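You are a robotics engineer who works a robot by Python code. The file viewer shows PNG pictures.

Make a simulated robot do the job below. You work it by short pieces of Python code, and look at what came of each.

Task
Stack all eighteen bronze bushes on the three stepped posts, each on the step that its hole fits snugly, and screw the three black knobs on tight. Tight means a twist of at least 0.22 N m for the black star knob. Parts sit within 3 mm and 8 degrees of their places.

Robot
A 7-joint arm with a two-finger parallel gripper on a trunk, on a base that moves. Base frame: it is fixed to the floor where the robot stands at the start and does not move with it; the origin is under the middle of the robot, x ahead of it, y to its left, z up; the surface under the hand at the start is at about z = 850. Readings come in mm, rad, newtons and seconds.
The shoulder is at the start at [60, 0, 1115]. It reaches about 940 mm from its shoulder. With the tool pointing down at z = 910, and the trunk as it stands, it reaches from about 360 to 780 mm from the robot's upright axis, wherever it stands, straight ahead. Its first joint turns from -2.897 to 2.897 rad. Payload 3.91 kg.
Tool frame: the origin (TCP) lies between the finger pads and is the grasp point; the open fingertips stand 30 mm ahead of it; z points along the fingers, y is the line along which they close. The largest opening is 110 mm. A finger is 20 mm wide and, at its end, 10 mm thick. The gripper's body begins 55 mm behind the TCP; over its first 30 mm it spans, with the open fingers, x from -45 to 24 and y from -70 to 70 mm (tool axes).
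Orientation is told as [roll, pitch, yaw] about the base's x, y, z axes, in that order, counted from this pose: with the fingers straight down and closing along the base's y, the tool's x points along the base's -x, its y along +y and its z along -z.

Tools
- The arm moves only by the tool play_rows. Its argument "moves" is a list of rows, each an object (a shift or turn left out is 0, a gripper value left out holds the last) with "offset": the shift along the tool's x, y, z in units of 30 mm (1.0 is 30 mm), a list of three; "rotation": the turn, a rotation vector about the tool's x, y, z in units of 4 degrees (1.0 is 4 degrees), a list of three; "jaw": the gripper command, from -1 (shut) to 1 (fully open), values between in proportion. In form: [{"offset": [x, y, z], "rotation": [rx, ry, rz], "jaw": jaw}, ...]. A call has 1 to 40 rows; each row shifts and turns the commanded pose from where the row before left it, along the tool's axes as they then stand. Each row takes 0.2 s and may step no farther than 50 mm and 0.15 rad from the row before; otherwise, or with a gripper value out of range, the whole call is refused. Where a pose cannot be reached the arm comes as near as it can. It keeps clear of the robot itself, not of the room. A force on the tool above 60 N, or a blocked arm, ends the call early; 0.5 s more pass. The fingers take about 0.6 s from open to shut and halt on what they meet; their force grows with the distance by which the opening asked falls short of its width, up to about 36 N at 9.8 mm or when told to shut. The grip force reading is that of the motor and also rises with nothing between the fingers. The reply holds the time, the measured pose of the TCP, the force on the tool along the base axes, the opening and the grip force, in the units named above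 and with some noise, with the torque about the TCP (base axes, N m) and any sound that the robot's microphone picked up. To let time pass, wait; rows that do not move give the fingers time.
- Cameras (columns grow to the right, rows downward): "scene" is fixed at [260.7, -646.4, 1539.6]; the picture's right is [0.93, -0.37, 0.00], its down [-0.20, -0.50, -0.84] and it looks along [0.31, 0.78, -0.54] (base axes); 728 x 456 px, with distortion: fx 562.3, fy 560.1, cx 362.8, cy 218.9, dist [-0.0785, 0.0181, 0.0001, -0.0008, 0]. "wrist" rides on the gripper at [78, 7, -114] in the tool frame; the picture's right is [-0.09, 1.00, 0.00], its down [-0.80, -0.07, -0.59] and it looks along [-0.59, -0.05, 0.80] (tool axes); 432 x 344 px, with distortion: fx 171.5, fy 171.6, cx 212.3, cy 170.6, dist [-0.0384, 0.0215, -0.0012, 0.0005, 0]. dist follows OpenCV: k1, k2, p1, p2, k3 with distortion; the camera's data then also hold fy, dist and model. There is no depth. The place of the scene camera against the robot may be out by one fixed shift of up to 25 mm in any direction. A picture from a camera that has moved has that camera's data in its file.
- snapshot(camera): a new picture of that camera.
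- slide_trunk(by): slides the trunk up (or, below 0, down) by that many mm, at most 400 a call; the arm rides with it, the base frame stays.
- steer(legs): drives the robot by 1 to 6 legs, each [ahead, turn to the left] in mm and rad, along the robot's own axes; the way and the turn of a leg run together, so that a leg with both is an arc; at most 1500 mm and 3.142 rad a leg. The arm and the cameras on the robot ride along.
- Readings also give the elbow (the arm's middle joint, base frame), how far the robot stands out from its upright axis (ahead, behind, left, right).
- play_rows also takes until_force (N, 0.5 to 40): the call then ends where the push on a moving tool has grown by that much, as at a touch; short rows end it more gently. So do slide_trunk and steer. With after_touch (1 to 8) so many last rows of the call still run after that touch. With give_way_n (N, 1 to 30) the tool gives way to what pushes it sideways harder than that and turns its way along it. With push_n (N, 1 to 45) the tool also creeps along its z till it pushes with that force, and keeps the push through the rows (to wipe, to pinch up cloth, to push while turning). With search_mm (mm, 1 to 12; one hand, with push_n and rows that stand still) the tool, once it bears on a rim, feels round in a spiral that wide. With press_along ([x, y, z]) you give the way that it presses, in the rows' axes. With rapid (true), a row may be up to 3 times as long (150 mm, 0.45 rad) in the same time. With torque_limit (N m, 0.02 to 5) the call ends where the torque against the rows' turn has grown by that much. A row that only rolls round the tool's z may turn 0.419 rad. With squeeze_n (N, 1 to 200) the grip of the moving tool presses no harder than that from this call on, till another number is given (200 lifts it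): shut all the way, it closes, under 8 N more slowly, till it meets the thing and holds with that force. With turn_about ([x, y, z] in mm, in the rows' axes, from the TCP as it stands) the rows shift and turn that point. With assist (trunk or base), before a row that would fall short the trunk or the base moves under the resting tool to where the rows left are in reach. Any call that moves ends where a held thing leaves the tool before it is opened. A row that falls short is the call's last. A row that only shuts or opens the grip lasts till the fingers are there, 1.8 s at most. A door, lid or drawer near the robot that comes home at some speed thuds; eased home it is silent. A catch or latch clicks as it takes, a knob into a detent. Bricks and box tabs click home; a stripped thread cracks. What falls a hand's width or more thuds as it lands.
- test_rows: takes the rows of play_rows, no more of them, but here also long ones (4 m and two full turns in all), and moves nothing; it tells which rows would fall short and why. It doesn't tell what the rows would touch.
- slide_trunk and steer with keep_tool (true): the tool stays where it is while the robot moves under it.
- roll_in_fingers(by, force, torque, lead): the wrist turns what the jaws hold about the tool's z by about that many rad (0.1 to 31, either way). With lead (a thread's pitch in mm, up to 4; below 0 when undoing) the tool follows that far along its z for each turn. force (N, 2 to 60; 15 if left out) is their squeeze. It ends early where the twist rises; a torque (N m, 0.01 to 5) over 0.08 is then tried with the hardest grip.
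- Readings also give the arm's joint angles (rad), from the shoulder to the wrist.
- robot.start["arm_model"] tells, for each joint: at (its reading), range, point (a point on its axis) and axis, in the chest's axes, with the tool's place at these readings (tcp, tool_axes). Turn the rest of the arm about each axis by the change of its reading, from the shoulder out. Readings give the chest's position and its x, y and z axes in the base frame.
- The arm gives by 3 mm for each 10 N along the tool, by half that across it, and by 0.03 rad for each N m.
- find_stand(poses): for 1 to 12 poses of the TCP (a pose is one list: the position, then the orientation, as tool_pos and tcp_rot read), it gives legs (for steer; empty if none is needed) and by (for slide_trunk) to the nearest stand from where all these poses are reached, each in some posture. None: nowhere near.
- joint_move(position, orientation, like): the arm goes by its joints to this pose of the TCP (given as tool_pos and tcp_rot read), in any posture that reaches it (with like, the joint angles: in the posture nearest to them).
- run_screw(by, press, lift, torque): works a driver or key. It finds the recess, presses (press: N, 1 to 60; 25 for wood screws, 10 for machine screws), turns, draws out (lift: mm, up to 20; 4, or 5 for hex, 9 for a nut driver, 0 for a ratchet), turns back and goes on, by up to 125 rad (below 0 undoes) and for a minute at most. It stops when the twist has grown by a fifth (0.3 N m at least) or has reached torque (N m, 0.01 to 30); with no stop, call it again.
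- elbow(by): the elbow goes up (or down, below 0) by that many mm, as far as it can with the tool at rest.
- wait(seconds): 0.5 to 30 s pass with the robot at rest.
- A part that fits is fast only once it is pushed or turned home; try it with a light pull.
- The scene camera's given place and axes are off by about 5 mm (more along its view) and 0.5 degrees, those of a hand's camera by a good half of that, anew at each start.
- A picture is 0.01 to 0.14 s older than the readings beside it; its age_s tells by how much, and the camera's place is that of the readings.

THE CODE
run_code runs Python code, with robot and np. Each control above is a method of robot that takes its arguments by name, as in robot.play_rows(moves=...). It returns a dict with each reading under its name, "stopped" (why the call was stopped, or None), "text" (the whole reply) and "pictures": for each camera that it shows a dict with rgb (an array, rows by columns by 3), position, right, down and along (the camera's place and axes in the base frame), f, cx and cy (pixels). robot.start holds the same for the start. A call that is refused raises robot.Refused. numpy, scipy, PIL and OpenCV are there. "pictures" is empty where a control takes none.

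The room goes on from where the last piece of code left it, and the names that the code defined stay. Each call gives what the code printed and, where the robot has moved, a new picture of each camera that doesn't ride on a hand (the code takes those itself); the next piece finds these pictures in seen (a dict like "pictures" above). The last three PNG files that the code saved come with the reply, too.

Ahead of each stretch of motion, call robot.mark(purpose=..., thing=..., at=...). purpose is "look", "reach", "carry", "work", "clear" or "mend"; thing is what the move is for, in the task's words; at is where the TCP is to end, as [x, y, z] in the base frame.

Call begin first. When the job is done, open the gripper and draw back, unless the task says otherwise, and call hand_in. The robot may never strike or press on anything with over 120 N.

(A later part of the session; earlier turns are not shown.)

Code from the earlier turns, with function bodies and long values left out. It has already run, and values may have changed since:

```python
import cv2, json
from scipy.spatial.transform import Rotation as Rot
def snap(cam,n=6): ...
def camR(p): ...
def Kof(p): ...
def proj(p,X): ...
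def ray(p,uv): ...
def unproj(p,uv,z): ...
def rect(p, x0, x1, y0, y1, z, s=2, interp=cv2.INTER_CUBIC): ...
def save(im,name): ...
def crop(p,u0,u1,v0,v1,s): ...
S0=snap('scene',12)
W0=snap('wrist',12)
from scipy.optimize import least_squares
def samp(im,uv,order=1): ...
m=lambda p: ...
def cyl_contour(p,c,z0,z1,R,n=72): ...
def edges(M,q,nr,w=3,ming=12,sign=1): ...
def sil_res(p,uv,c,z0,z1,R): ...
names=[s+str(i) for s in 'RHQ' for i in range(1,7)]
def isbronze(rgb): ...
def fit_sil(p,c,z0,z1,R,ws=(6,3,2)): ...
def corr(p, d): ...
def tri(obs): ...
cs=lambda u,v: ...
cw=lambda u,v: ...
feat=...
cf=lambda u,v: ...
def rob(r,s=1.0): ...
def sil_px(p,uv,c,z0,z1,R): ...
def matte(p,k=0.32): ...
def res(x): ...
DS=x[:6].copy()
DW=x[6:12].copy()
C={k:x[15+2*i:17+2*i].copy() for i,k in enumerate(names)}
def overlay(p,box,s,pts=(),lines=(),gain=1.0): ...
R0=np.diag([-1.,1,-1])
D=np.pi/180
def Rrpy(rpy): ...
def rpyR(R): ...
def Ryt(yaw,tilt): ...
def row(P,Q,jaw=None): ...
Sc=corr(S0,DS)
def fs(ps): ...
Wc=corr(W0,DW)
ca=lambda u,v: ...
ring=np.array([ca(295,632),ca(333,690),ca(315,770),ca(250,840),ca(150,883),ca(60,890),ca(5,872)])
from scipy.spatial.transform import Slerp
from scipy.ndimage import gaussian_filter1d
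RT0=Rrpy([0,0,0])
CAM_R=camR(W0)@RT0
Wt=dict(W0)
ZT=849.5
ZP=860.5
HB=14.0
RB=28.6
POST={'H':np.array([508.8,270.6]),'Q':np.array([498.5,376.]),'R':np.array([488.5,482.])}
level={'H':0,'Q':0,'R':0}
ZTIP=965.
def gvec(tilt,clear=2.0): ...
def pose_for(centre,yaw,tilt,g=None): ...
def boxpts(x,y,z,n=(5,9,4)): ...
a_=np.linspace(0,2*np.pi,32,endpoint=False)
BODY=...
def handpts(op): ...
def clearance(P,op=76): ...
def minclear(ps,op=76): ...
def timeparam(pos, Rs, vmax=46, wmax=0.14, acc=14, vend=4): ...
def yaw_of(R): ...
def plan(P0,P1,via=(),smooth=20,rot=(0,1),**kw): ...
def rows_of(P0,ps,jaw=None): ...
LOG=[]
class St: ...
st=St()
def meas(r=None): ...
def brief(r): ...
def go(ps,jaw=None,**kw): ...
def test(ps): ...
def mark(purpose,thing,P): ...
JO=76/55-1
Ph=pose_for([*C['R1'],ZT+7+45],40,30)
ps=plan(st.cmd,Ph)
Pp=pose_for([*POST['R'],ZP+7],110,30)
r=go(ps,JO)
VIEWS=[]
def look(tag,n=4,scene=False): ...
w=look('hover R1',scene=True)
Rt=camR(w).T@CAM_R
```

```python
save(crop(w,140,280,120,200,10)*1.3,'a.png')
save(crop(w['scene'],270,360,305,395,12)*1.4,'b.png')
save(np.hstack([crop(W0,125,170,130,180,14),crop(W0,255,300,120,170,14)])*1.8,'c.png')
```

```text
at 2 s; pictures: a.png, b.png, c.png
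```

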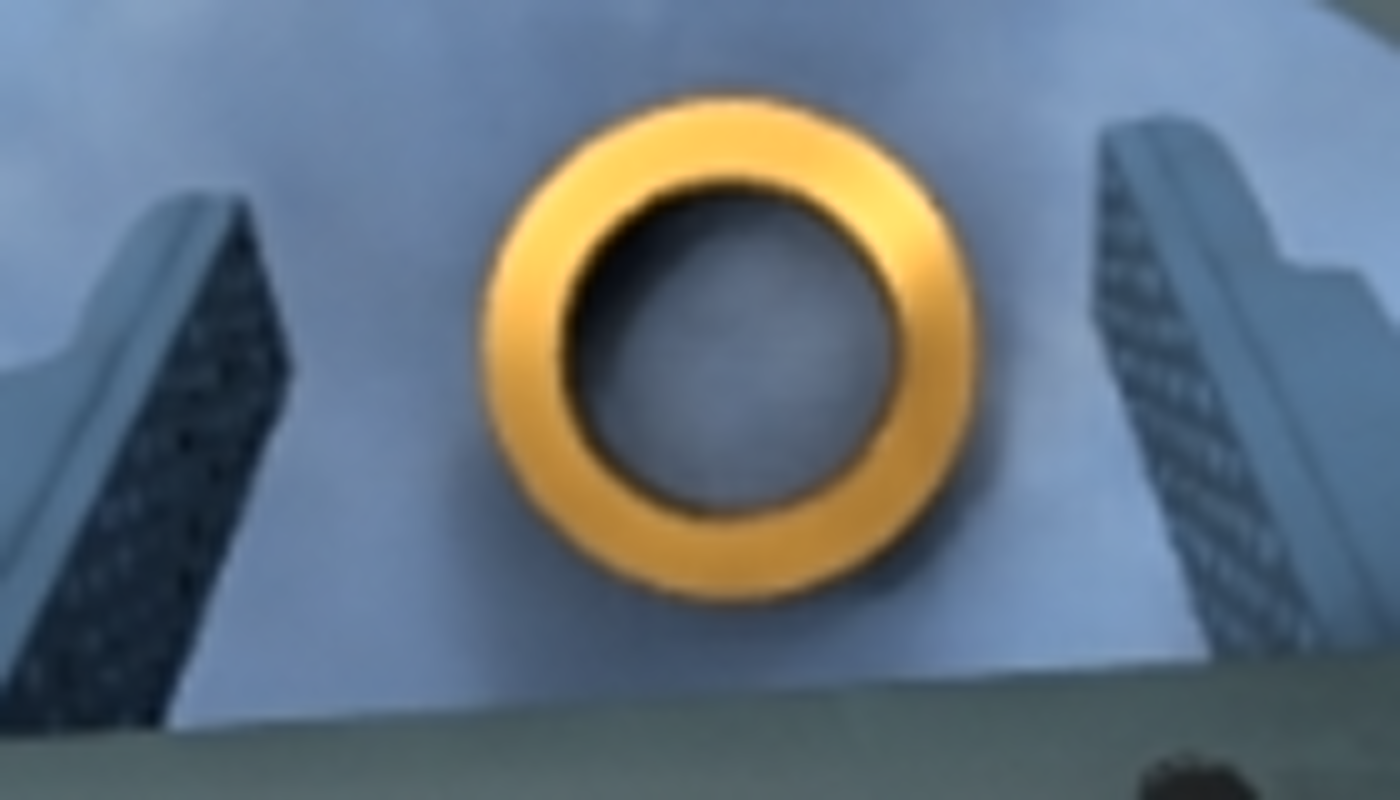

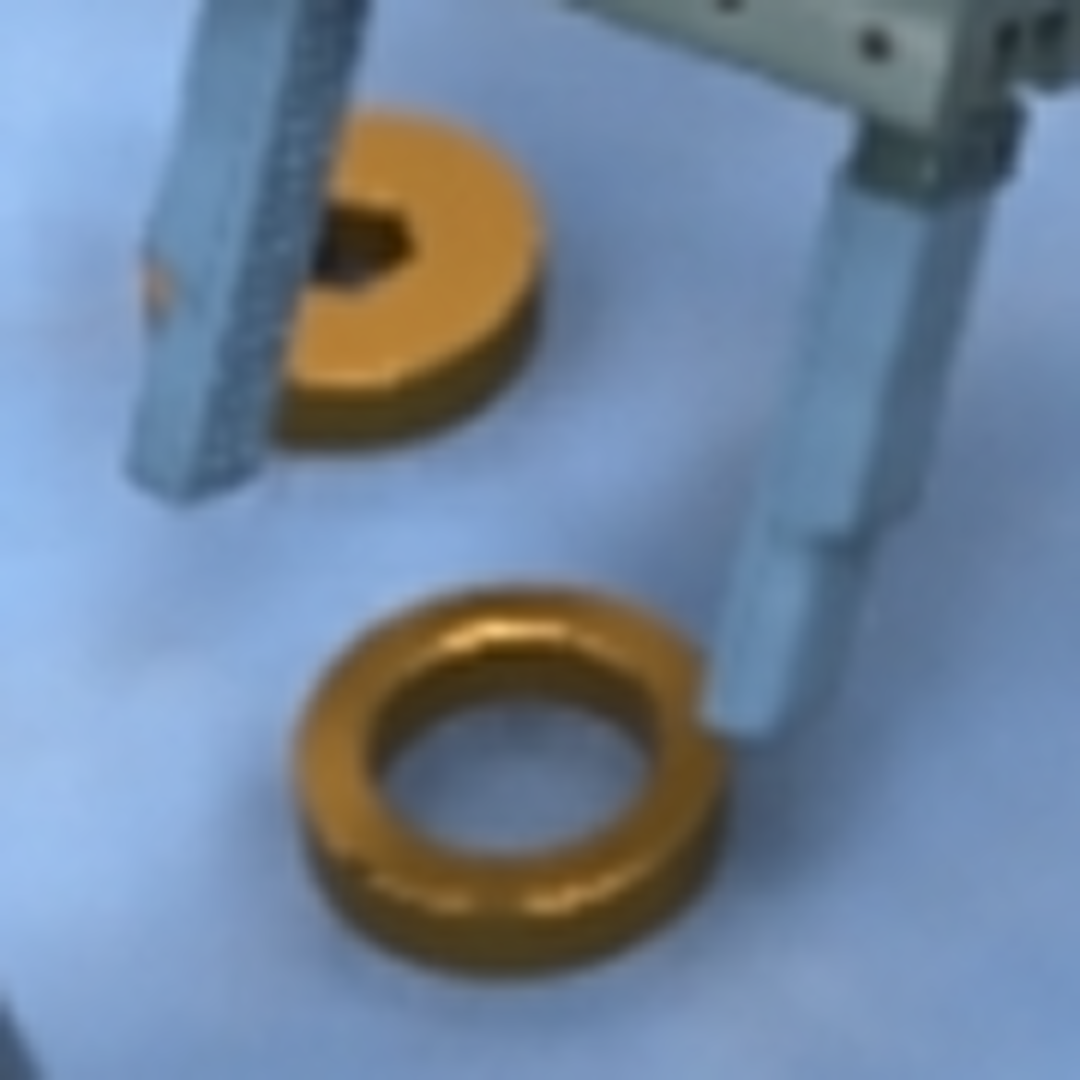

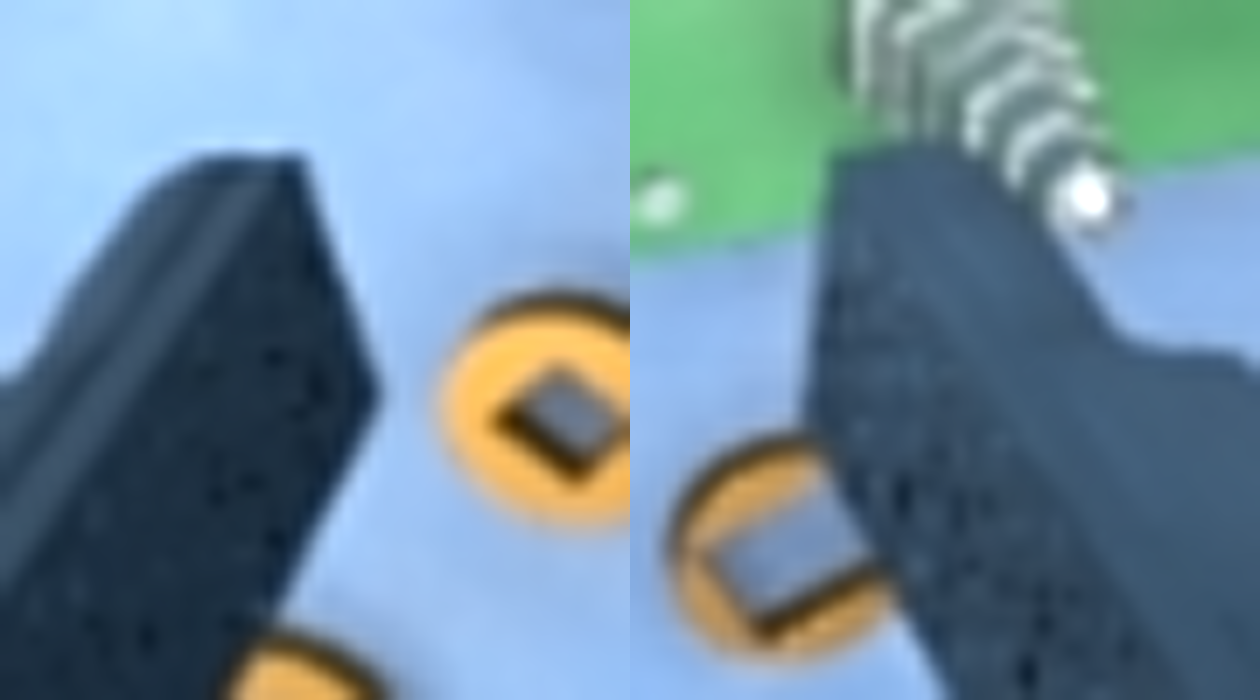

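```python
CAM_T=np.array([78.2,6.5,-114.1])
Wt['position']=CAM_T
def toolpose(w):
    Rt=camR(w).T@CAM_R; return (w['position']-Rt@CAM_T,Rt)
def cc(u0,v0,s): return lambda u,v:np.array([u0+(u+.5)/s-.5,v0+(v+.5)/s-.5])
c1=cc(140,120,10); c2=cc(125,130,14); c3=cc(255,120,14); c4=cc(270,305,12); c5=cc(0,0,3)
FW=[((1,-38),c1(245,193)),((-1,-38),c1(295,370)),((1,38),c1(1097,125)),((-1,38),c1(1089,310)),
    ((1,-55),c2(305,152)),((-1,-55),c2(384,398)),((1,55),c3(830-630,152)),((-1,55),c3(803-630,412))]
def blob(p,uv,r=8):
    g=p['rgb'].mean(2); u,v=np.round(uv).astype(int); sub=g[v-r:v+r+1,u-r:u+r+1]; bg=np.median(np.r_[sub[0],sub[-1],sub[:,0],sub[:,-1]])
    from scipy.ndimage import binary_fill_holes
    big=cv2.resize(sub,None,fx=8,fy=8,interpolation=cv2.INTER_CUBIC); m=binary_fill_holes(big<(bg+sub.min())/2+3)
    n,lab=cv2.connectedComponents(m.astype(np.uint8)); m=lab==np.bincount(lab[m]).argmax()
    hull=cv2.convexHull(np.argwhere(m)[:,::-1].astype(np.int32)); M=cv2.moments(hull)
    return np.array([u-r+(M['m10']/M['m00']+.5)/8-.5,v-r+(M['m01']/M['m00']+.5)/8-.5])
W1=VIEWS[0]
SCR=[blob(W1,c5(*a)) for a in[(278,629),(417,622),(779,600),(934,589)]]; print(SCR)
def edgesC(im,q,nr,w=2,outer=False,ming=12):
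    t=np.arange(-w-1,w+1.01,0.1)
    pr=samp(im,q[:,None,:]+t[None,:,None]*nr[:,None,:],3)
    g=np.linalg.norm(pr[:,12:]-pr[:,:-12],axis=2)/1.2; tt=t[6:-6]
    i=g.argmax(1)
    if outer:
        for j in range(len(q)):
            pk=np.where((g[j,1:-1]>=g[j,:-2])&(g[j,1:-1]>g[j,2:])&(g[j,1:-1]>0.35*g[j].max()))[0]+1
            if len(pk): i[j]=pk[-1]
    gm=g[np.arange(len(q)),i]; ok=(gm>ming)&(i>1)&(i<len(tt)-2)
    return q+tt[i][:,None]*nr,ok,gm
def fit_sil2(p,c,z0,z1,R,ws=(5,3,1.5),n=90):
    c=np.array(c[:2],float)
    for w in ws:
        q,nr=cyl_contour(p,c,z0,z1,R,n); e,ok,g=edgesC(p['rgb'],q,nr,w,True)
        o=samp(p['rgb'],e+2.5*nr)
        ok&=(o[:,2]>1.1*o[:,0])&(o[:,2]>75)&isbronze(samp(p['rgb'],e-2.0*nr))&(e[:,0]>3)&(e[:,1]>3)&(e[:,0]<p['rgb'].shape[1]-4); e=e[ok]
        s=least_squares(lambda x:sil_px(p,e,x,z0,z1,R),c,loss='soft_l1',f_scale=0.3); c=s.x
    return c,e,sil_px(p,e,c,z0,z1,R)
OBS=[]
for k in names:
    c,e,r=fit_sil2(Sc,C[k],849,862.7,28.6,(2,1.5)); OBS.append((S0,'s',k,e))
for v,ks in[(W0,['R1','H5','R3','Q3','Q5','Q6']),(W1,['R1','Q4'])]:
    for k in ks:
        c,e,r=fit_sil2(corr(v,DW),C[k],849,862.7,28.6,(6,3,2) if v is W1 else (2,1.5)); OBS.append((v,'w',k,e)); print(k,(c-C[k]).round(1),len(e),r.mean().round(2),r.std().round(2))
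FO={k:[(S0,'s',a),(W0,'w',b)] for k,(a,b) in feat.items() if k[0]!='t'}
FO['K2']=[(S0,'s',blob(S0,[457.5,394],3)),(W1,'w',blob(W1,c5(117,635),5))]
FO['tc']=[(W0,'w',c5(219,257)),(W1,'w',c5(236,19))]
P1=toolpose(W1); P0=toolpose(W0)
FS=[(P0[0]+P0[1]@np.array(a),b) for a,b in[((10,-64,30),cf(660,1010)),((-10,-64,30),cf(750,997)),((10,55,30),cf(553,808))]]+\
   [(P1[0]+P1[1]@np.array(a),b) for a,b in[((10,38,30),c4(183,508)),((-10,38,30),c4(255,484)),((10,-38,30),c4(700,722))]]
def res(x):
    dd={'s':x[:6],'w':x[6:12]}; z0,h,R,fw,fo=x[12:17]; Cc=x[17:53].reshape(-1,2); F=x[53:].reshape(-1,3); r=[]
    cache={}
    def cam(v,t):
        if id(v) not in cache: cache[id(v)]=corr(v,dd[t])
        return cache[id(v)]
    for v,t,k,e in OBS: r.append(rob(sil_px(cam(v,t),e,Cc[names.index(k)],z0,z0+h,R)/0.2)*0.35)
    for i,k in enumerate(FO): r+=[(proj(cam(v,t),F[i])-uv)/0.5 for v,t,uv in FO[k]]
    for X,uv in FS: r.append((proj(cam(S0,'s'),X)-uv)/0.7)
    wt=cam(Wt,'w')
    for (a,b),uv in FW: r.append((proj(wt,[a*fw,b+np.sign(b)*fo,30])-uv)/0.35)
    d=ray(wt,SCR); X=wt['position']+d*((24-wt['position'][0])/d[:,0])[:,None]
    r.append(np.array([X[0,1]+X[3,1],X[1,1]+X[2,1],X[0,2]-X[3,2],X[1,2]-X[2,2]])/0.2)
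    r+=[x[:3]/12,x[3:6]/0.008,x[6:9]/3,x[9:12]/0.005,[(z0-850)/4,(fw-10)/0.5,fo/0.5]]
    return np.concatenate(r)
x0=np.r_[DS,DW,849,13.7,28.6,10,0,np.ravel([C[k] for k in names]),np.ravel([tri([(corr(v,DS if t=='s' else DW),uv) for v,t,uv in o])[0] for o in FO.values()])]
sol=least_squares(res,x0,x_scale='jac',max_nfev=12); x=sol.x
print(x[:17]); print(np.sqrt(np.diag(np.linalg.inv(sol.jac.T@sol.jac)))[:19]); print(x[17:19]); print(sol.fun[-83:].round(1))
```

```text
[array([ 92.299, 209.303]), array([138.634, 206.653]), array([259.483, 199.65 ]), array([310.819, 196.012])]
R1 [ 0.9 -1.5] 90 -0.02 0.45
H5 [ 0.3 -1.6] 90 0.13 0.34
R3 [-0.1 -0.3] 90 0.06 0.22
Q3 [ 0.  -0.2] 90 -0.02 0.19
Q5 [-0.4  0.2] 90 -0.04 0.14
Q6 [-0.1 -0.2] 90 -0.02 0.12
R1 [3.8 0.4] 62 0.15 0.19
Q4 [6.1 1.4] 23 0.18 0.25
[  0.702  -4.609  12.834   0.      0.006   0.001   3.663   1.564   2.394   0.001   0.007   0.002 850.764  13.716  28.485   9.53    0.724]
[1.375 0.9   1.429 0.001 0.002 0.001 0.136 0.213 0.504 0.001 0.001 0.001 0.689 0.152 0.077 0.126 0.179 0.159 0.17 ]
[424.99  -30.632]
[ 0.1 -0.  -0.  -0.1  0.3 -0.2 -0.1 -0.5 -0.2  0.1  0.   0.2 -0.2  0.1  0.   0.2  0.  -0.  -0.  -0.1  0.6 -0.5 -0.2 -1.1 -0.1  0.   0.   0.1  0.  -0.   0.
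 -0.  -0.8  1.2  0.5 -0.2  0.9 -0.   0.3 -0.6  0.6  0.1 -0.2  0.3  0.9 -0.3 -1.3  0.1  0.8  0.1  0.2  0.1  1.  -0.3  0.8 -0.1 -0.2  0.   0.7 -0.2 -0.3  0.2
 -1.   0.6  0.2  0.2  0.8  1.2  0.1 -0.4  1.1  0.   0.7  0.1  1.2  0.5  0.8  0.1  1.5  0.3  0.2 -0.9  1.4]
at 2 s; pictures: none, as the robot has not moved
```

```python
DS=x[:6].copy(); DW=x[6:12].copy(); Sc=corr(S0,DS)
for i,k in enumerate(names): C[k]=x[17+2*i:19+2*i].copy()
F={k:x[53+3*i:56+3*i] for i,k in enumerate(FO)}; print(F)
for k in 'HQR': print(tri([(Sc,feat['t'+k][0]),(corr(W0,DW),feat['t'+k][1])])[0])
ZT=850.5
Pg=pose_for([*C['R1'],ZT+7],40,30)
ps=plan(st.cmd,Pg,via=[Pg[0]+[0,0,22]],smooth=8,vmax=25,acc=10)
r=go(ps+[Pg],[JO]*len(ps)+[-1])
w=look('grip R1',scene=True)
save(crop(w,140,280,110,200,9)*1.2,'a.png'); save(crop(w['scene'],270,360,315,405,10)*1.4,'b.png')
```

```text
{'b1': array([480.906, 218.503, 867.588]), 'b2': array([545.934, 224.653, 867.918]), 'b3': array([449.012, 539.932, 866.455]), 'K1': array([394.647, 298.795, 866.966]), 'c1': array([468.467, 204.18 , 861.544]), 'c2': array([562.073, 214.566, 861.428]), 'c3': array([433.139, 553.76 , 859.727]), 'K2': array([ 609.876, -166.445,  867.197]), 'tc': array([ 377.376, -253.031,  854.72 ])}
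[509.377 274.724 964.328]
[499.007 377.458 965.553]
[490.927 489.724 957.065]
t 4.9 pos [432.5, -25.6, 884.3] rot [ 0.17 29.91 39.94] err [ 0.62 -0.75  0.82] [ 0.17  0.03 -0.15] F [0.5, -0.7, 1.1] T [0.01, -0.02, 0.0] open 57.2 36.7 stop None
    ["joints allow a turn about the tool's z of: [4.712, -3.316]"]
at 5 s; pictures: scene, a.png, b.png
```

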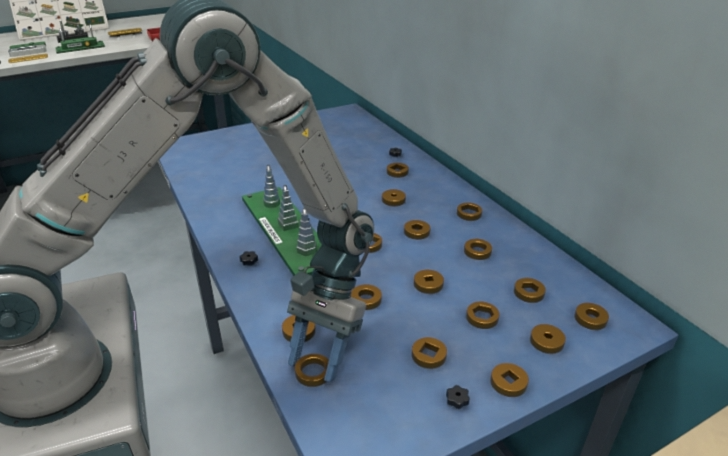

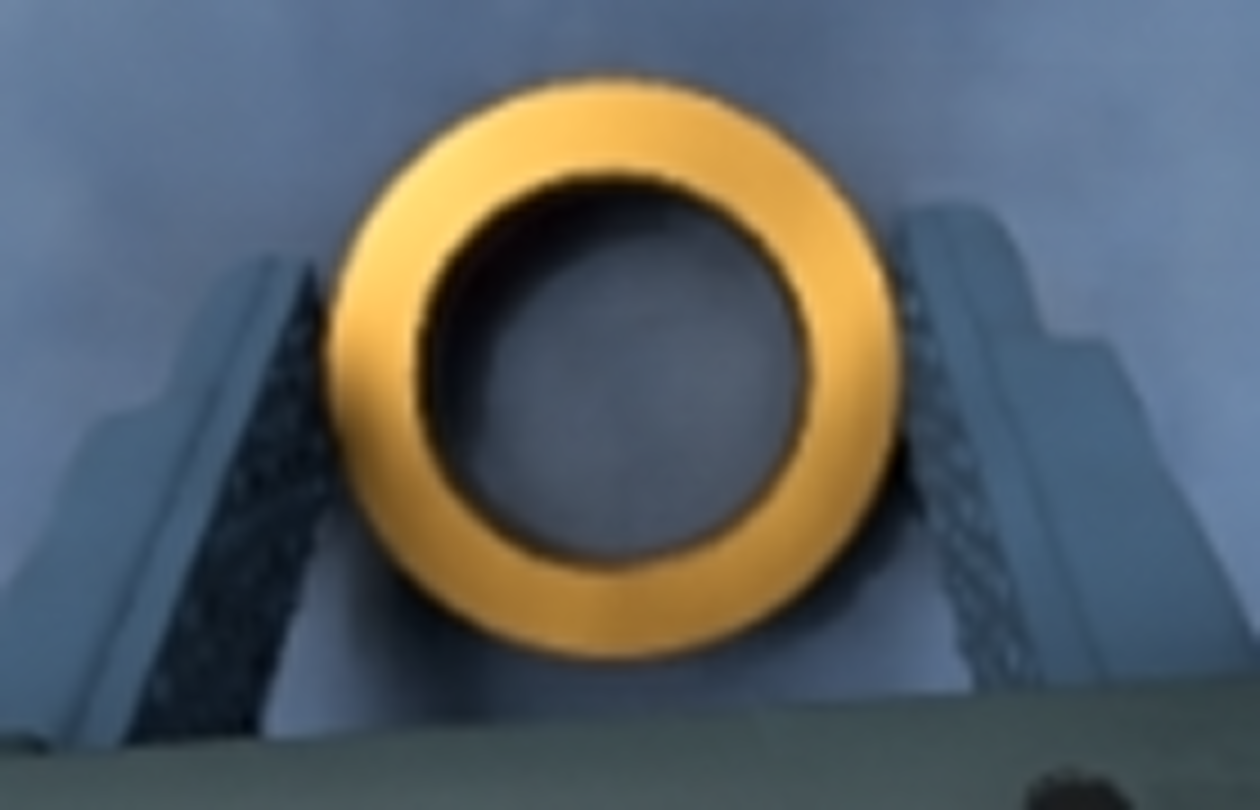

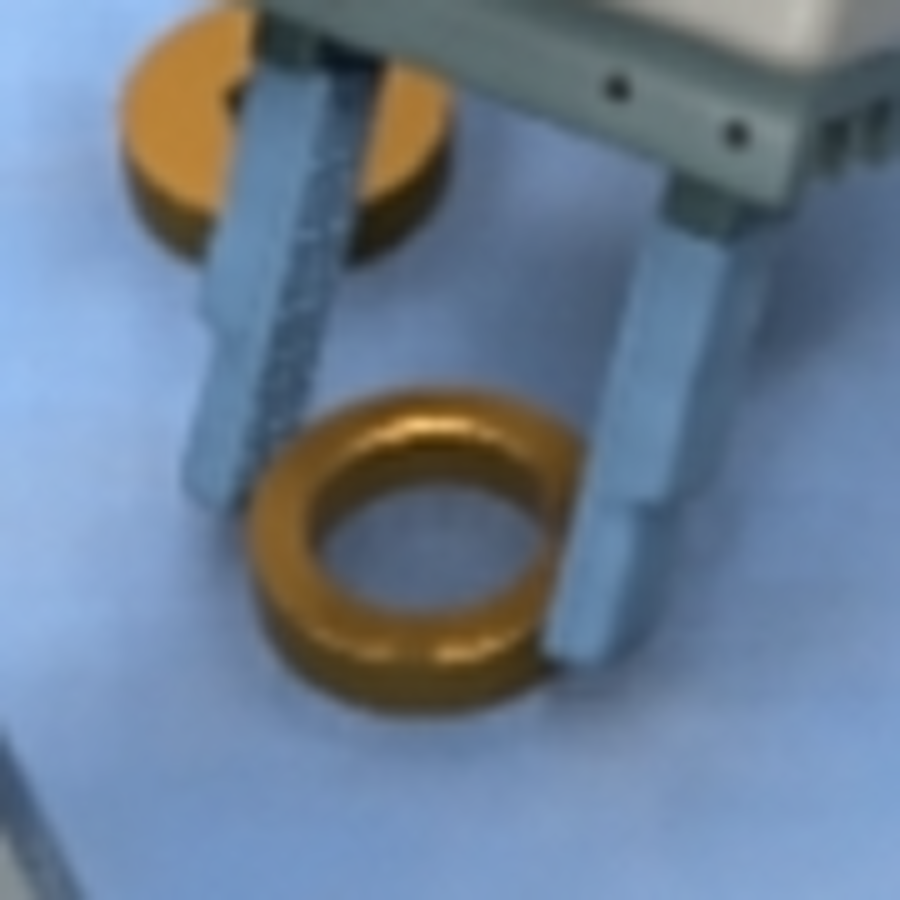

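```python
NS={'R':0,'Q':4,'H':6}
def poly(c,z,n,a,ang,m=12,trim=0.0):
    # a: apothem; ang: direction of a flat's normal (rad). returns points and outward normals (3D)
    if n==0:
        t=np.linspace(0,2*np.pi,m*6,endpoint=False); N=np.c_[np.cos(t),np.sin(t)]; P=N*a
    else:
        hl=max(a*np.tan(np.pi/n)-trim,0.5); s=np.linspace(-hl,hl,m); P=[];N=[]
        for i in range(n):
            b=ang+2*np.pi*i/n; u=np.array([np.cos(b),np.sin(b)]); v=np.array([-u[1],u[0]])
            P.append(u*a+s[:,None]*v); N.append(np.tile(u,(m,1)))
        P=np.vstack(P);N=np.vstack(N)
    return np.c_[P+c[:2],np.full(len(P),z)],np.c_[N,np.zeros(len(P))]
def polyd(P,n,a,ang):
    if n==0: return np.linalg.norm(P,axis=1)-a
    b=ang+2*np.pi*np.arange(n)/n; return (P@np.array([np.cos(b),np.sin(b)])).max(1)-a
def imnorm(p,X,N):
    q=proj(p,X); tg=proj(p,X+0.1*np.c_[-N[:,1],N[:,0],N[:,2]])-q; tg/=np.linalg.norm(tg,axis=1)[:,None]
    nr=np.c_[tg[:,1],-tg[:,0]]; nr*=np.sign(((proj(p,X+0.1*N)-q)*nr).sum(1))[:,None]; return q,nr
def topmask(p):
    im=p['rgb']; return im[...,0]-im[...,2]
def fit_top(p,c,z,n,show=None,search=5):
    c=np.array(c[:2],float); R=28.6; im=p['rgb']
    for w in(search,2.5,1.5):
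        q,nr=imnorm(p,*poly(c,z,0,R,0,20)); e,ok,g=edgesC(im,q,nr,w)
        ok&=isbronze(samp(im,e-2*nr))|(samp(im,e-2*nr)[:,0]>200); eo=e[ok]; Po=unproj(p,eo,z)[:,:2]
        s=least_squares(lambda x:polyd(Po-x[:2],0,x[2],0),[*c,R],loss='cauchy',f_scale=0.25 if w<3 else 1); c=s.x[:2]; R=s.x[2]
    so=s.fun.std()
    # hole: radial scan inward from the ring
    t=np.linspace(0,2*np.pi,120,endpoint=False); rr=np.arange(27,2,-0.1); U=np.c_[np.cos(t),np.sin(t)]
    X=np.concatenate([c+U[:,None,:]*rr[None,:,None],np.full((120,len(rr),1),z)],2)
    pr=samp(im[...,0]-0.5*im[...,2],proj(p,X),1); ref=pr[:,:12].max(1)
    lo=np.percentile(pr,8,axis=1); r0=rr[(pr<(0.55*ref)[:,None])[:,10:].argmax(1)+10]; Ph=U*r0[:,None]
    best=min((np.abs(d-np.median(d)).clip(0,1.5).mean(),np.median(d),b) for b in(np.arange(0,2*np.pi/n,D) if n else[0]) for d in[polyd(Ph,n,0,b)])
    a,ang=best[1:]; ch=c.copy()
    for w in(2,1.3):
        q,nr=imnorm(p,*poly(ch,z,n,a,ang,16,1.2)); e,ok,g=edges(im[...,0]*0.7+im[...,1]*0.3,q,nr,w,8); eh=e[ok]; Ph=unproj(p,eh,z)[:,:2]
        s=least_squares(lambda x:np.r_[polyd(Ph-x[:2],n,x[2],x[3]),1e-4*(x[3]-ang)],[*ch,a,ang],loss='cauchy',f_scale=0.25); ch=s.x[:2]; a,ang=s.x[2:]
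    o=dict(c=c,R=R,ch=ch,a=a,ang=(ang/D)%(360/n if n else 360),z=z,eo=eo,eh=eh)
    print('outer',c.round(2),'R %.2f sd %.2f n %d | hole'%(R,so,len(eo)),(ch-c).round(2),'width %.2f ang %.2f sd %.2f'%(2*a,o['ang'],s.fun.std()))
    if show:
        u,v=proj(p,[*c,z]); save(overlay(p,(u-50,u+50,v-50,v+45),8,pts=[eo,eh]),show)
    return o
o=fit_top(corr(w,DW),C['R1'],ZT+14,0,'a.png')
TP=toolpose(w); print(TP[0]-st.cmd[0],rpyR(TP[1])/D)
g=TP[1].T@(np.r_[o['c'],ZT+7]-TP[0]); print(g,gvec(30))
POST={'H':np.array([509.4,274.7]),'Q':np.array([499.2,379.5]),'R':np.array([489.,485.])}; ZP=861.5
Pa=pose_for([*POST['R'],ZTIP+14+7],110,30,g)
ps=plan(st.cmd,Pa,via=[st.cmd[0]+[0,0,60],np.r_[st.cmd[0][:2]+[10,110],Pa[0][2]+25],Pa[0]+[-3,-30,25]],smooth=22,rot=(0.08,0.95))
print(len(ps),minclear(ps,58))
mark('carry','largest round-hole bronze bush',pose_for([*POST['R'],ZP+7],110,30,g))
r=go(ps)
w=look('above R',scene=True)
TP=toolpose(w); print(TP[0]-st.cmd[0],rpyR(TP[1])/D); cb=TP[0]+TP[1]@g; print(cb)
o=fit_top(corr(w,DW),cb,cb[2]+7,0,'a.png')
save(crop(w,110,320,0,210,6),'b.png'); save(crop(w['scene'],230,350,135,275,8)*1.3,'c.png')
```

```text
outer [425.08 -30.24] R 28.53 sd 0.12 n 120 | hole [-0.05  0.03] width 39.79 ang 0.00 sd 0.15
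[0.027 0.436 0.121] [-0.005 29.919 39.952]
[-5.235 -0.078 27.103] [-5.196  0.    27.   ]
17 {'H': 45.0, 'Q': 41.6, 'R': 29.8, 'table': 12.3}
t 8.8 pos [486.1, 493.2, 1011.2] rot [  0.17  29.97 110.07] err [ 0.26 -0.25 -0.89] [-0.02  0.15 -0.02] F [0.4, 0.1, -2.4] T [0.03, 0.03, 0.01] open 57.2 36.5 stop None
    ["joints allow a turn about the tool's z of: [4.014, -2.269]"]
[ 0.649 -1.573 -1.007] [  0.179  29.93  109.892]
[489.543 483.422 984.982]
outer [489.49 483.43] R 28.48 sd 0.17 n 120 | hole [ 0.01 -0.03] width 39.91 ang 0.00 sd 0.10
at 9 s; pictures: scene, a.png, b.png, c.png
```

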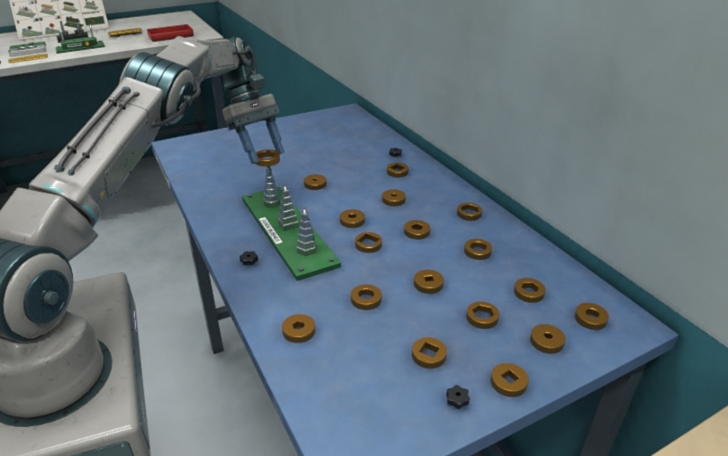

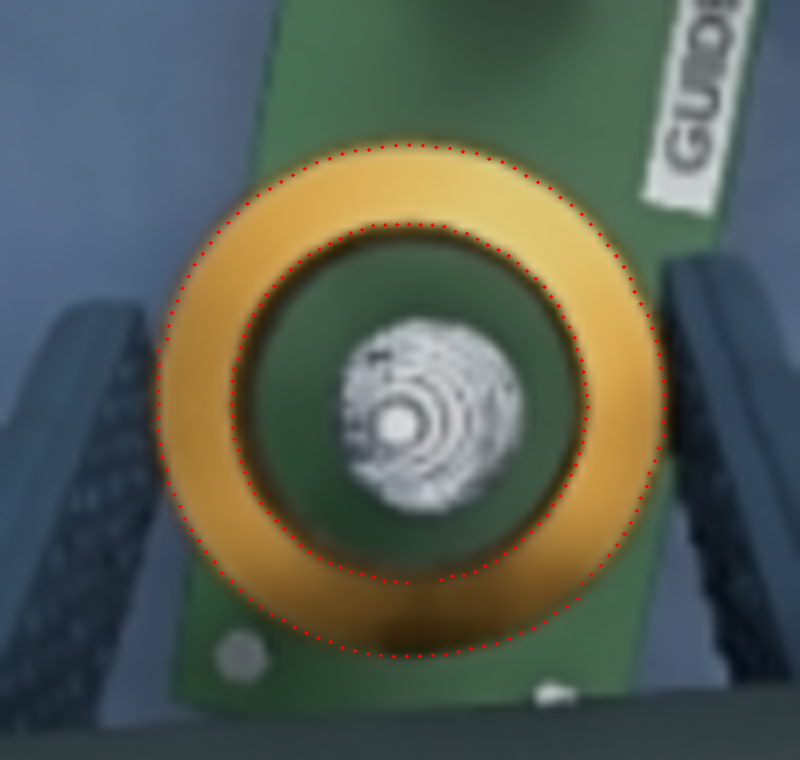

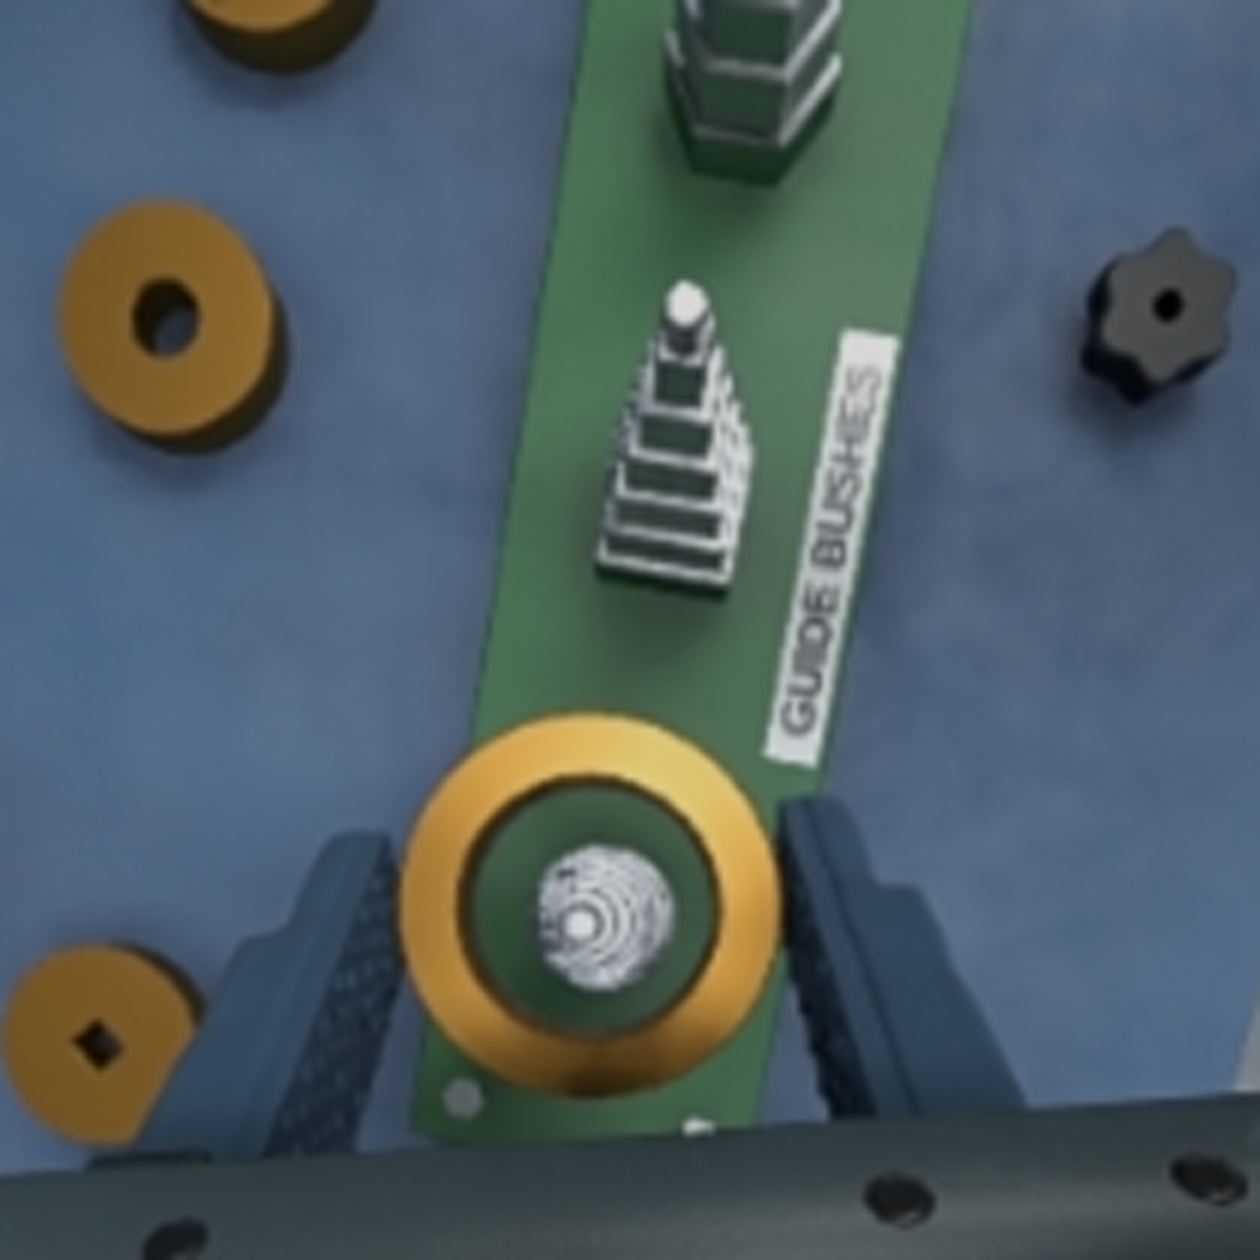

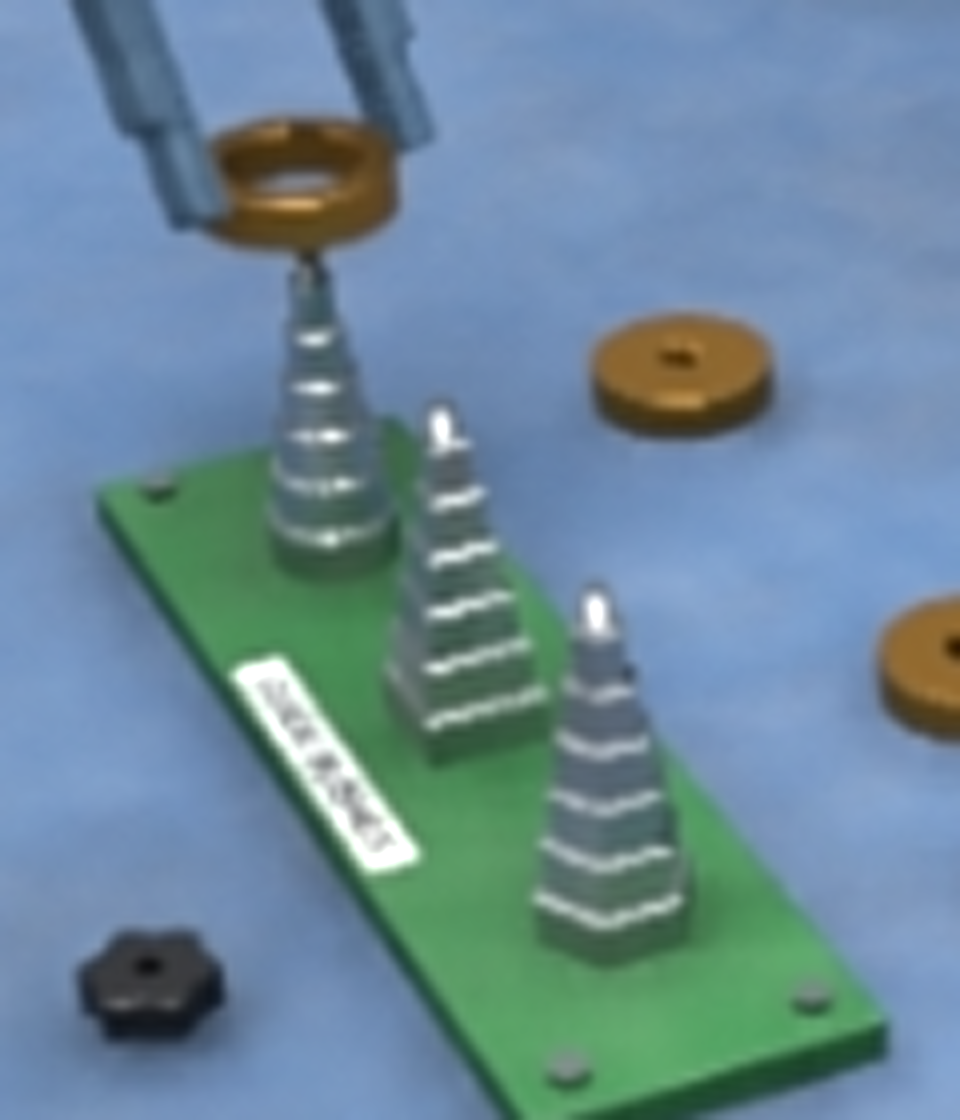

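```python
def at_pose(w,P):
    q=dict(w); q['position']=P[0]+P[1]@CAM_T; q['right'],q['down'],q['along']=CAM_R@P[1].T; return corr(q,DW)
def fit_poly(p,c,z,n,a,ang=0,ws=(3,2,1.2),sign=-1,M=None,m=12):
    M=p['rgb'].mean(2) if M is None else M; c=np.array(c[:2],float); ang*=D
    for w in ws:
        q,nr=imnorm(p,*poly(c,z,n,a,ang,m,1.0)); e,ok,g=edges(M,q,nr,w,8,sign); e=e[ok]; P=unproj(p,e,z)[:,:2]
        s=least_squares(lambda x:np.r_[polyd(P-x[:2],n,x[2],x[3]),1e-4*(x[3]-ang)],[*c,a,ang],loss='cauchy',f_scale=0.4); c=s.x[:2]; a,ang=s.x[2:]
    return dict(c=c,a=a,ang=ang/D,e=e,sd=s.fun.std())
p=at_pose(w,st.cmd); cb_=cc(110,0,6)
tip=fit_poly(p,unproj(p,cb_(581,925),964)[0],964,0,3,ws=(1.2,1)); base=fit_poly(p,unproj(p,cb_(606,917),875)[0],875,0,19,ws=(2,1.2))
print(tip['c'],tip['a'],tip['sd'],base['c'],base['a'],base['sd'],st.cmd[0]+st.cmd[1]@g, p['position'])
print('Qtip',tri([(p,cb_(685,301)),(Sc,cs(441,243)),(corr(W0,DW),cw(757,543))]))
print('K1',tri([(p,cb_(1168,304)),(Sc,feat['K1'][0]),(corr(W0,DW),feat['K1'][1])]))
o5=fit_top(p,C['R5'],ZT+14,0); print(C['R5'])
print(unproj(p,[cb_(598,567),cb_(728,587)],875.))
print(unproj(p,[cb_(587,0),cb_(474,720),cb_(975,0),cb_(822,780)],861.5))
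u,v=proj(p,[*tip['c'],964]); save(overlay(p,(u-25,u+25,v-25,v+25),16,pts=[tip['e'],base['e']]),'a.png')
```

```text
[491.352 488.373] 2.451503803561365 0.13128685028909218 [491.592 487.825] 18.423124402410007 0.7479067414214342 [489. 485. 986.] [ 479.46   481.992 1147.646]
Qtip (array([501.319, 382.259, 962.891]), [array([ 1.01, -0.11]), array([0.27, 0.58]), array([0.61, 0.41])])
K1 (array([395.014, 299.739, 865.701]), [array([ 0.32, -0.08]), array([0.05, 0.24]), array([0.17, 0.17])])
outer [646.52 367.75] R 28.60 sd 0.20 n 120 | hole [-0.01 -0.1 ] width 18.98 ang 0.00 sd 0.34
[644.427 365.909]
[[516.883 402.622 875.   ]
 [483.529 398.762 875.   ]]
[[558.816 265.564 861.5  ]
 [540.685 446.223 861.5  ]
 [463.879 242.281 861.5  ]
 [445.    436.535 861.5  ]]
at 9 s; pictures: a.png
```

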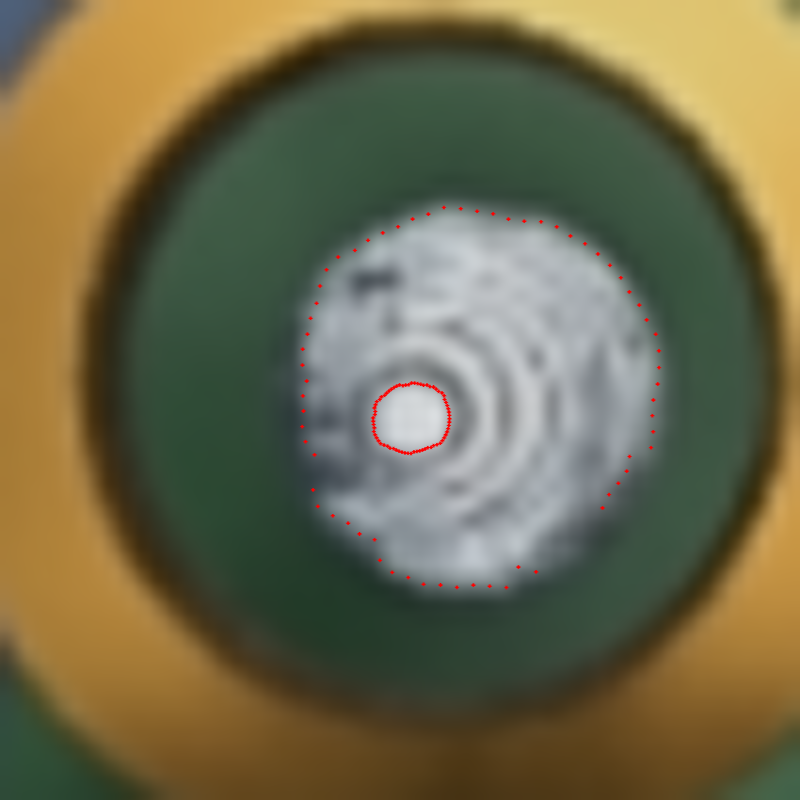

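```python
POST['R']=np.array([491.4,488.3]); POST['Q']=np.array([502.,382.5]); POST['H']=np.array([512.5,276.8]); ZTIP=963.
Pb=pose_for([*POST['R'],ZP+14+4+7],110,30,g)
ps=plan(st.cmd,Pb,via=[np.r_[Pb[0][:2],st.cmd[0][2]-20]],smooth=8,vmax=30,acc=10)
r=go(ps)
w=look('pre R',scene=True); p=at_pose(w,st.cmd); cb=st.cmd[0]+st.cmd[1]@g
TP=toolpose(w); print(TP[0]-st.cmd[0],rpyR(TP[1])/D)
o=fit_top(p,cb,cb[2]+7,0)
tip=fit_poly(p,POST['R'],ZTIP,0,2.5,ws=(5,3,2)); print(tip['c'],tip['a'],tip['sd'])
u,v=proj(p,cb); save(overlay(p,(u-50,u+50,v-45,v+40),10,pts=[tip['e'],o['eh']]),'a.png')
save(crop(w['scene'],230,350,135,275,8)*1.3,'c.png')
```

```text
t 10.4 pos [488.9, 495.8, 914.2] rot [  0.17  29.91 110.18] err [ 0.66 -0.95  1.61] [0.03 0.17 0.09] F [-0.5, -0.3, -2.5] T [0.04, 0.0, -0.02] open 57.2 35.8 stop None
    ["joints allow a turn about the tool's z of: [4.014, -2.269]"]
[-0.092 -2.245 -0.617] [  0.28   29.933 110.155]
outer [491.37 488.29] R 28.49 sd 0.12 n 118 | hole [0.05 0.02] width 39.78 ang 0.00 sd 0.09
Traceback (most recent call last):
  File "code17", line 9, in <module>
    tip=fit_poly(p,POST['R'],ZTIP,0,2.5,ws=(5,3,2)); print(tip['c'],tip['a'],tip['sd'])
  File "code16", line 7, in fit_poly
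    q,nr=imnorm(p,*poly(c,z,n,a,ang,m,1.0)); e,ok,g=edges(M,q,nr,w,8,sign); e=e[ok]; P=unproj(p,e,z)[:,:2]
                                                                                       ~~~~~~^^^^^^^
  File "code2", line 29, in unproj
    d=ray(p,uv); t=(z-p['position'][2])/d[:,2]; return p['position']+d*t[:,None]
  File "code2", line 26, in ray
    n=cv2.undistortPointsIter(uv,Kof(p),np.array(p['dist'],float),None,None,(3,50,1e-9)).reshape(-1,2)
      ~~~~~~~~~~~~~~~~~~~~~~~^^^^^^^^^^^^^^^^^^^^^^^^^^^^^^^^^^^^^^^^^^^^^^^^^^^^^^^^^^^
cv2.error: OpenCV(4.12.0) /io/opencv/modules/calib3d/src/undistort.dispatch.cpp:347: error: (-215:Assertion failed) CV_IS_MAT(_src) && CV_IS_MAT(_dst) && (_src->rows == 1 || _src->cols == 1) && (_dst->rows == 1 || _dst->cols == 1) && _src->cols + _src->rows - 1 == _dst->rows + _dst->cols - 1 && (CV_MAT_TYPE(_src->type) == CV_32FC2 || CV_MAT_TYPE(_src->type) == CV_64FC2) && (CV_MAT_TYPE(_dst->type) == CV_32FC2 || CV_MAT_TYPE(_dst->type) == CV_64FC2) in function 'cvUndistortPointsInternal'
at 10 s; pictures: scene
```

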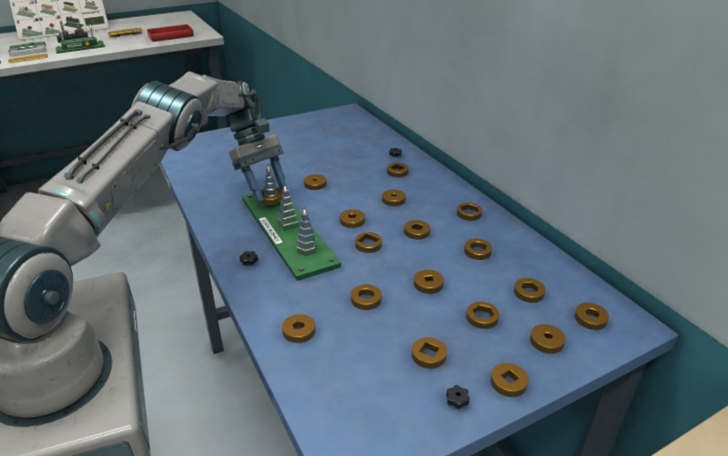

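```python
u,v=proj(p,cb)
L=[proj(p,poly(POST['R'],ZTIP,0,2.5,0)[0])]+[proj(p,poly(POST['R'],ZP+14*(i+1),0,19-2.7*i,0)[0]) for i in(0,1,5)]
save(overlay(p,(u-50,u+50,v-45,v+40),10,lines=L),'a.png'); save(overlay(p,(u-50,u+50,v-45,v+40),10),'b.png')
save(crop(w['scene'],230,350,135,275,8)*1.3,'c.png')
```

```text
at 10 s; pictures: a.png, b.png, c.png
```

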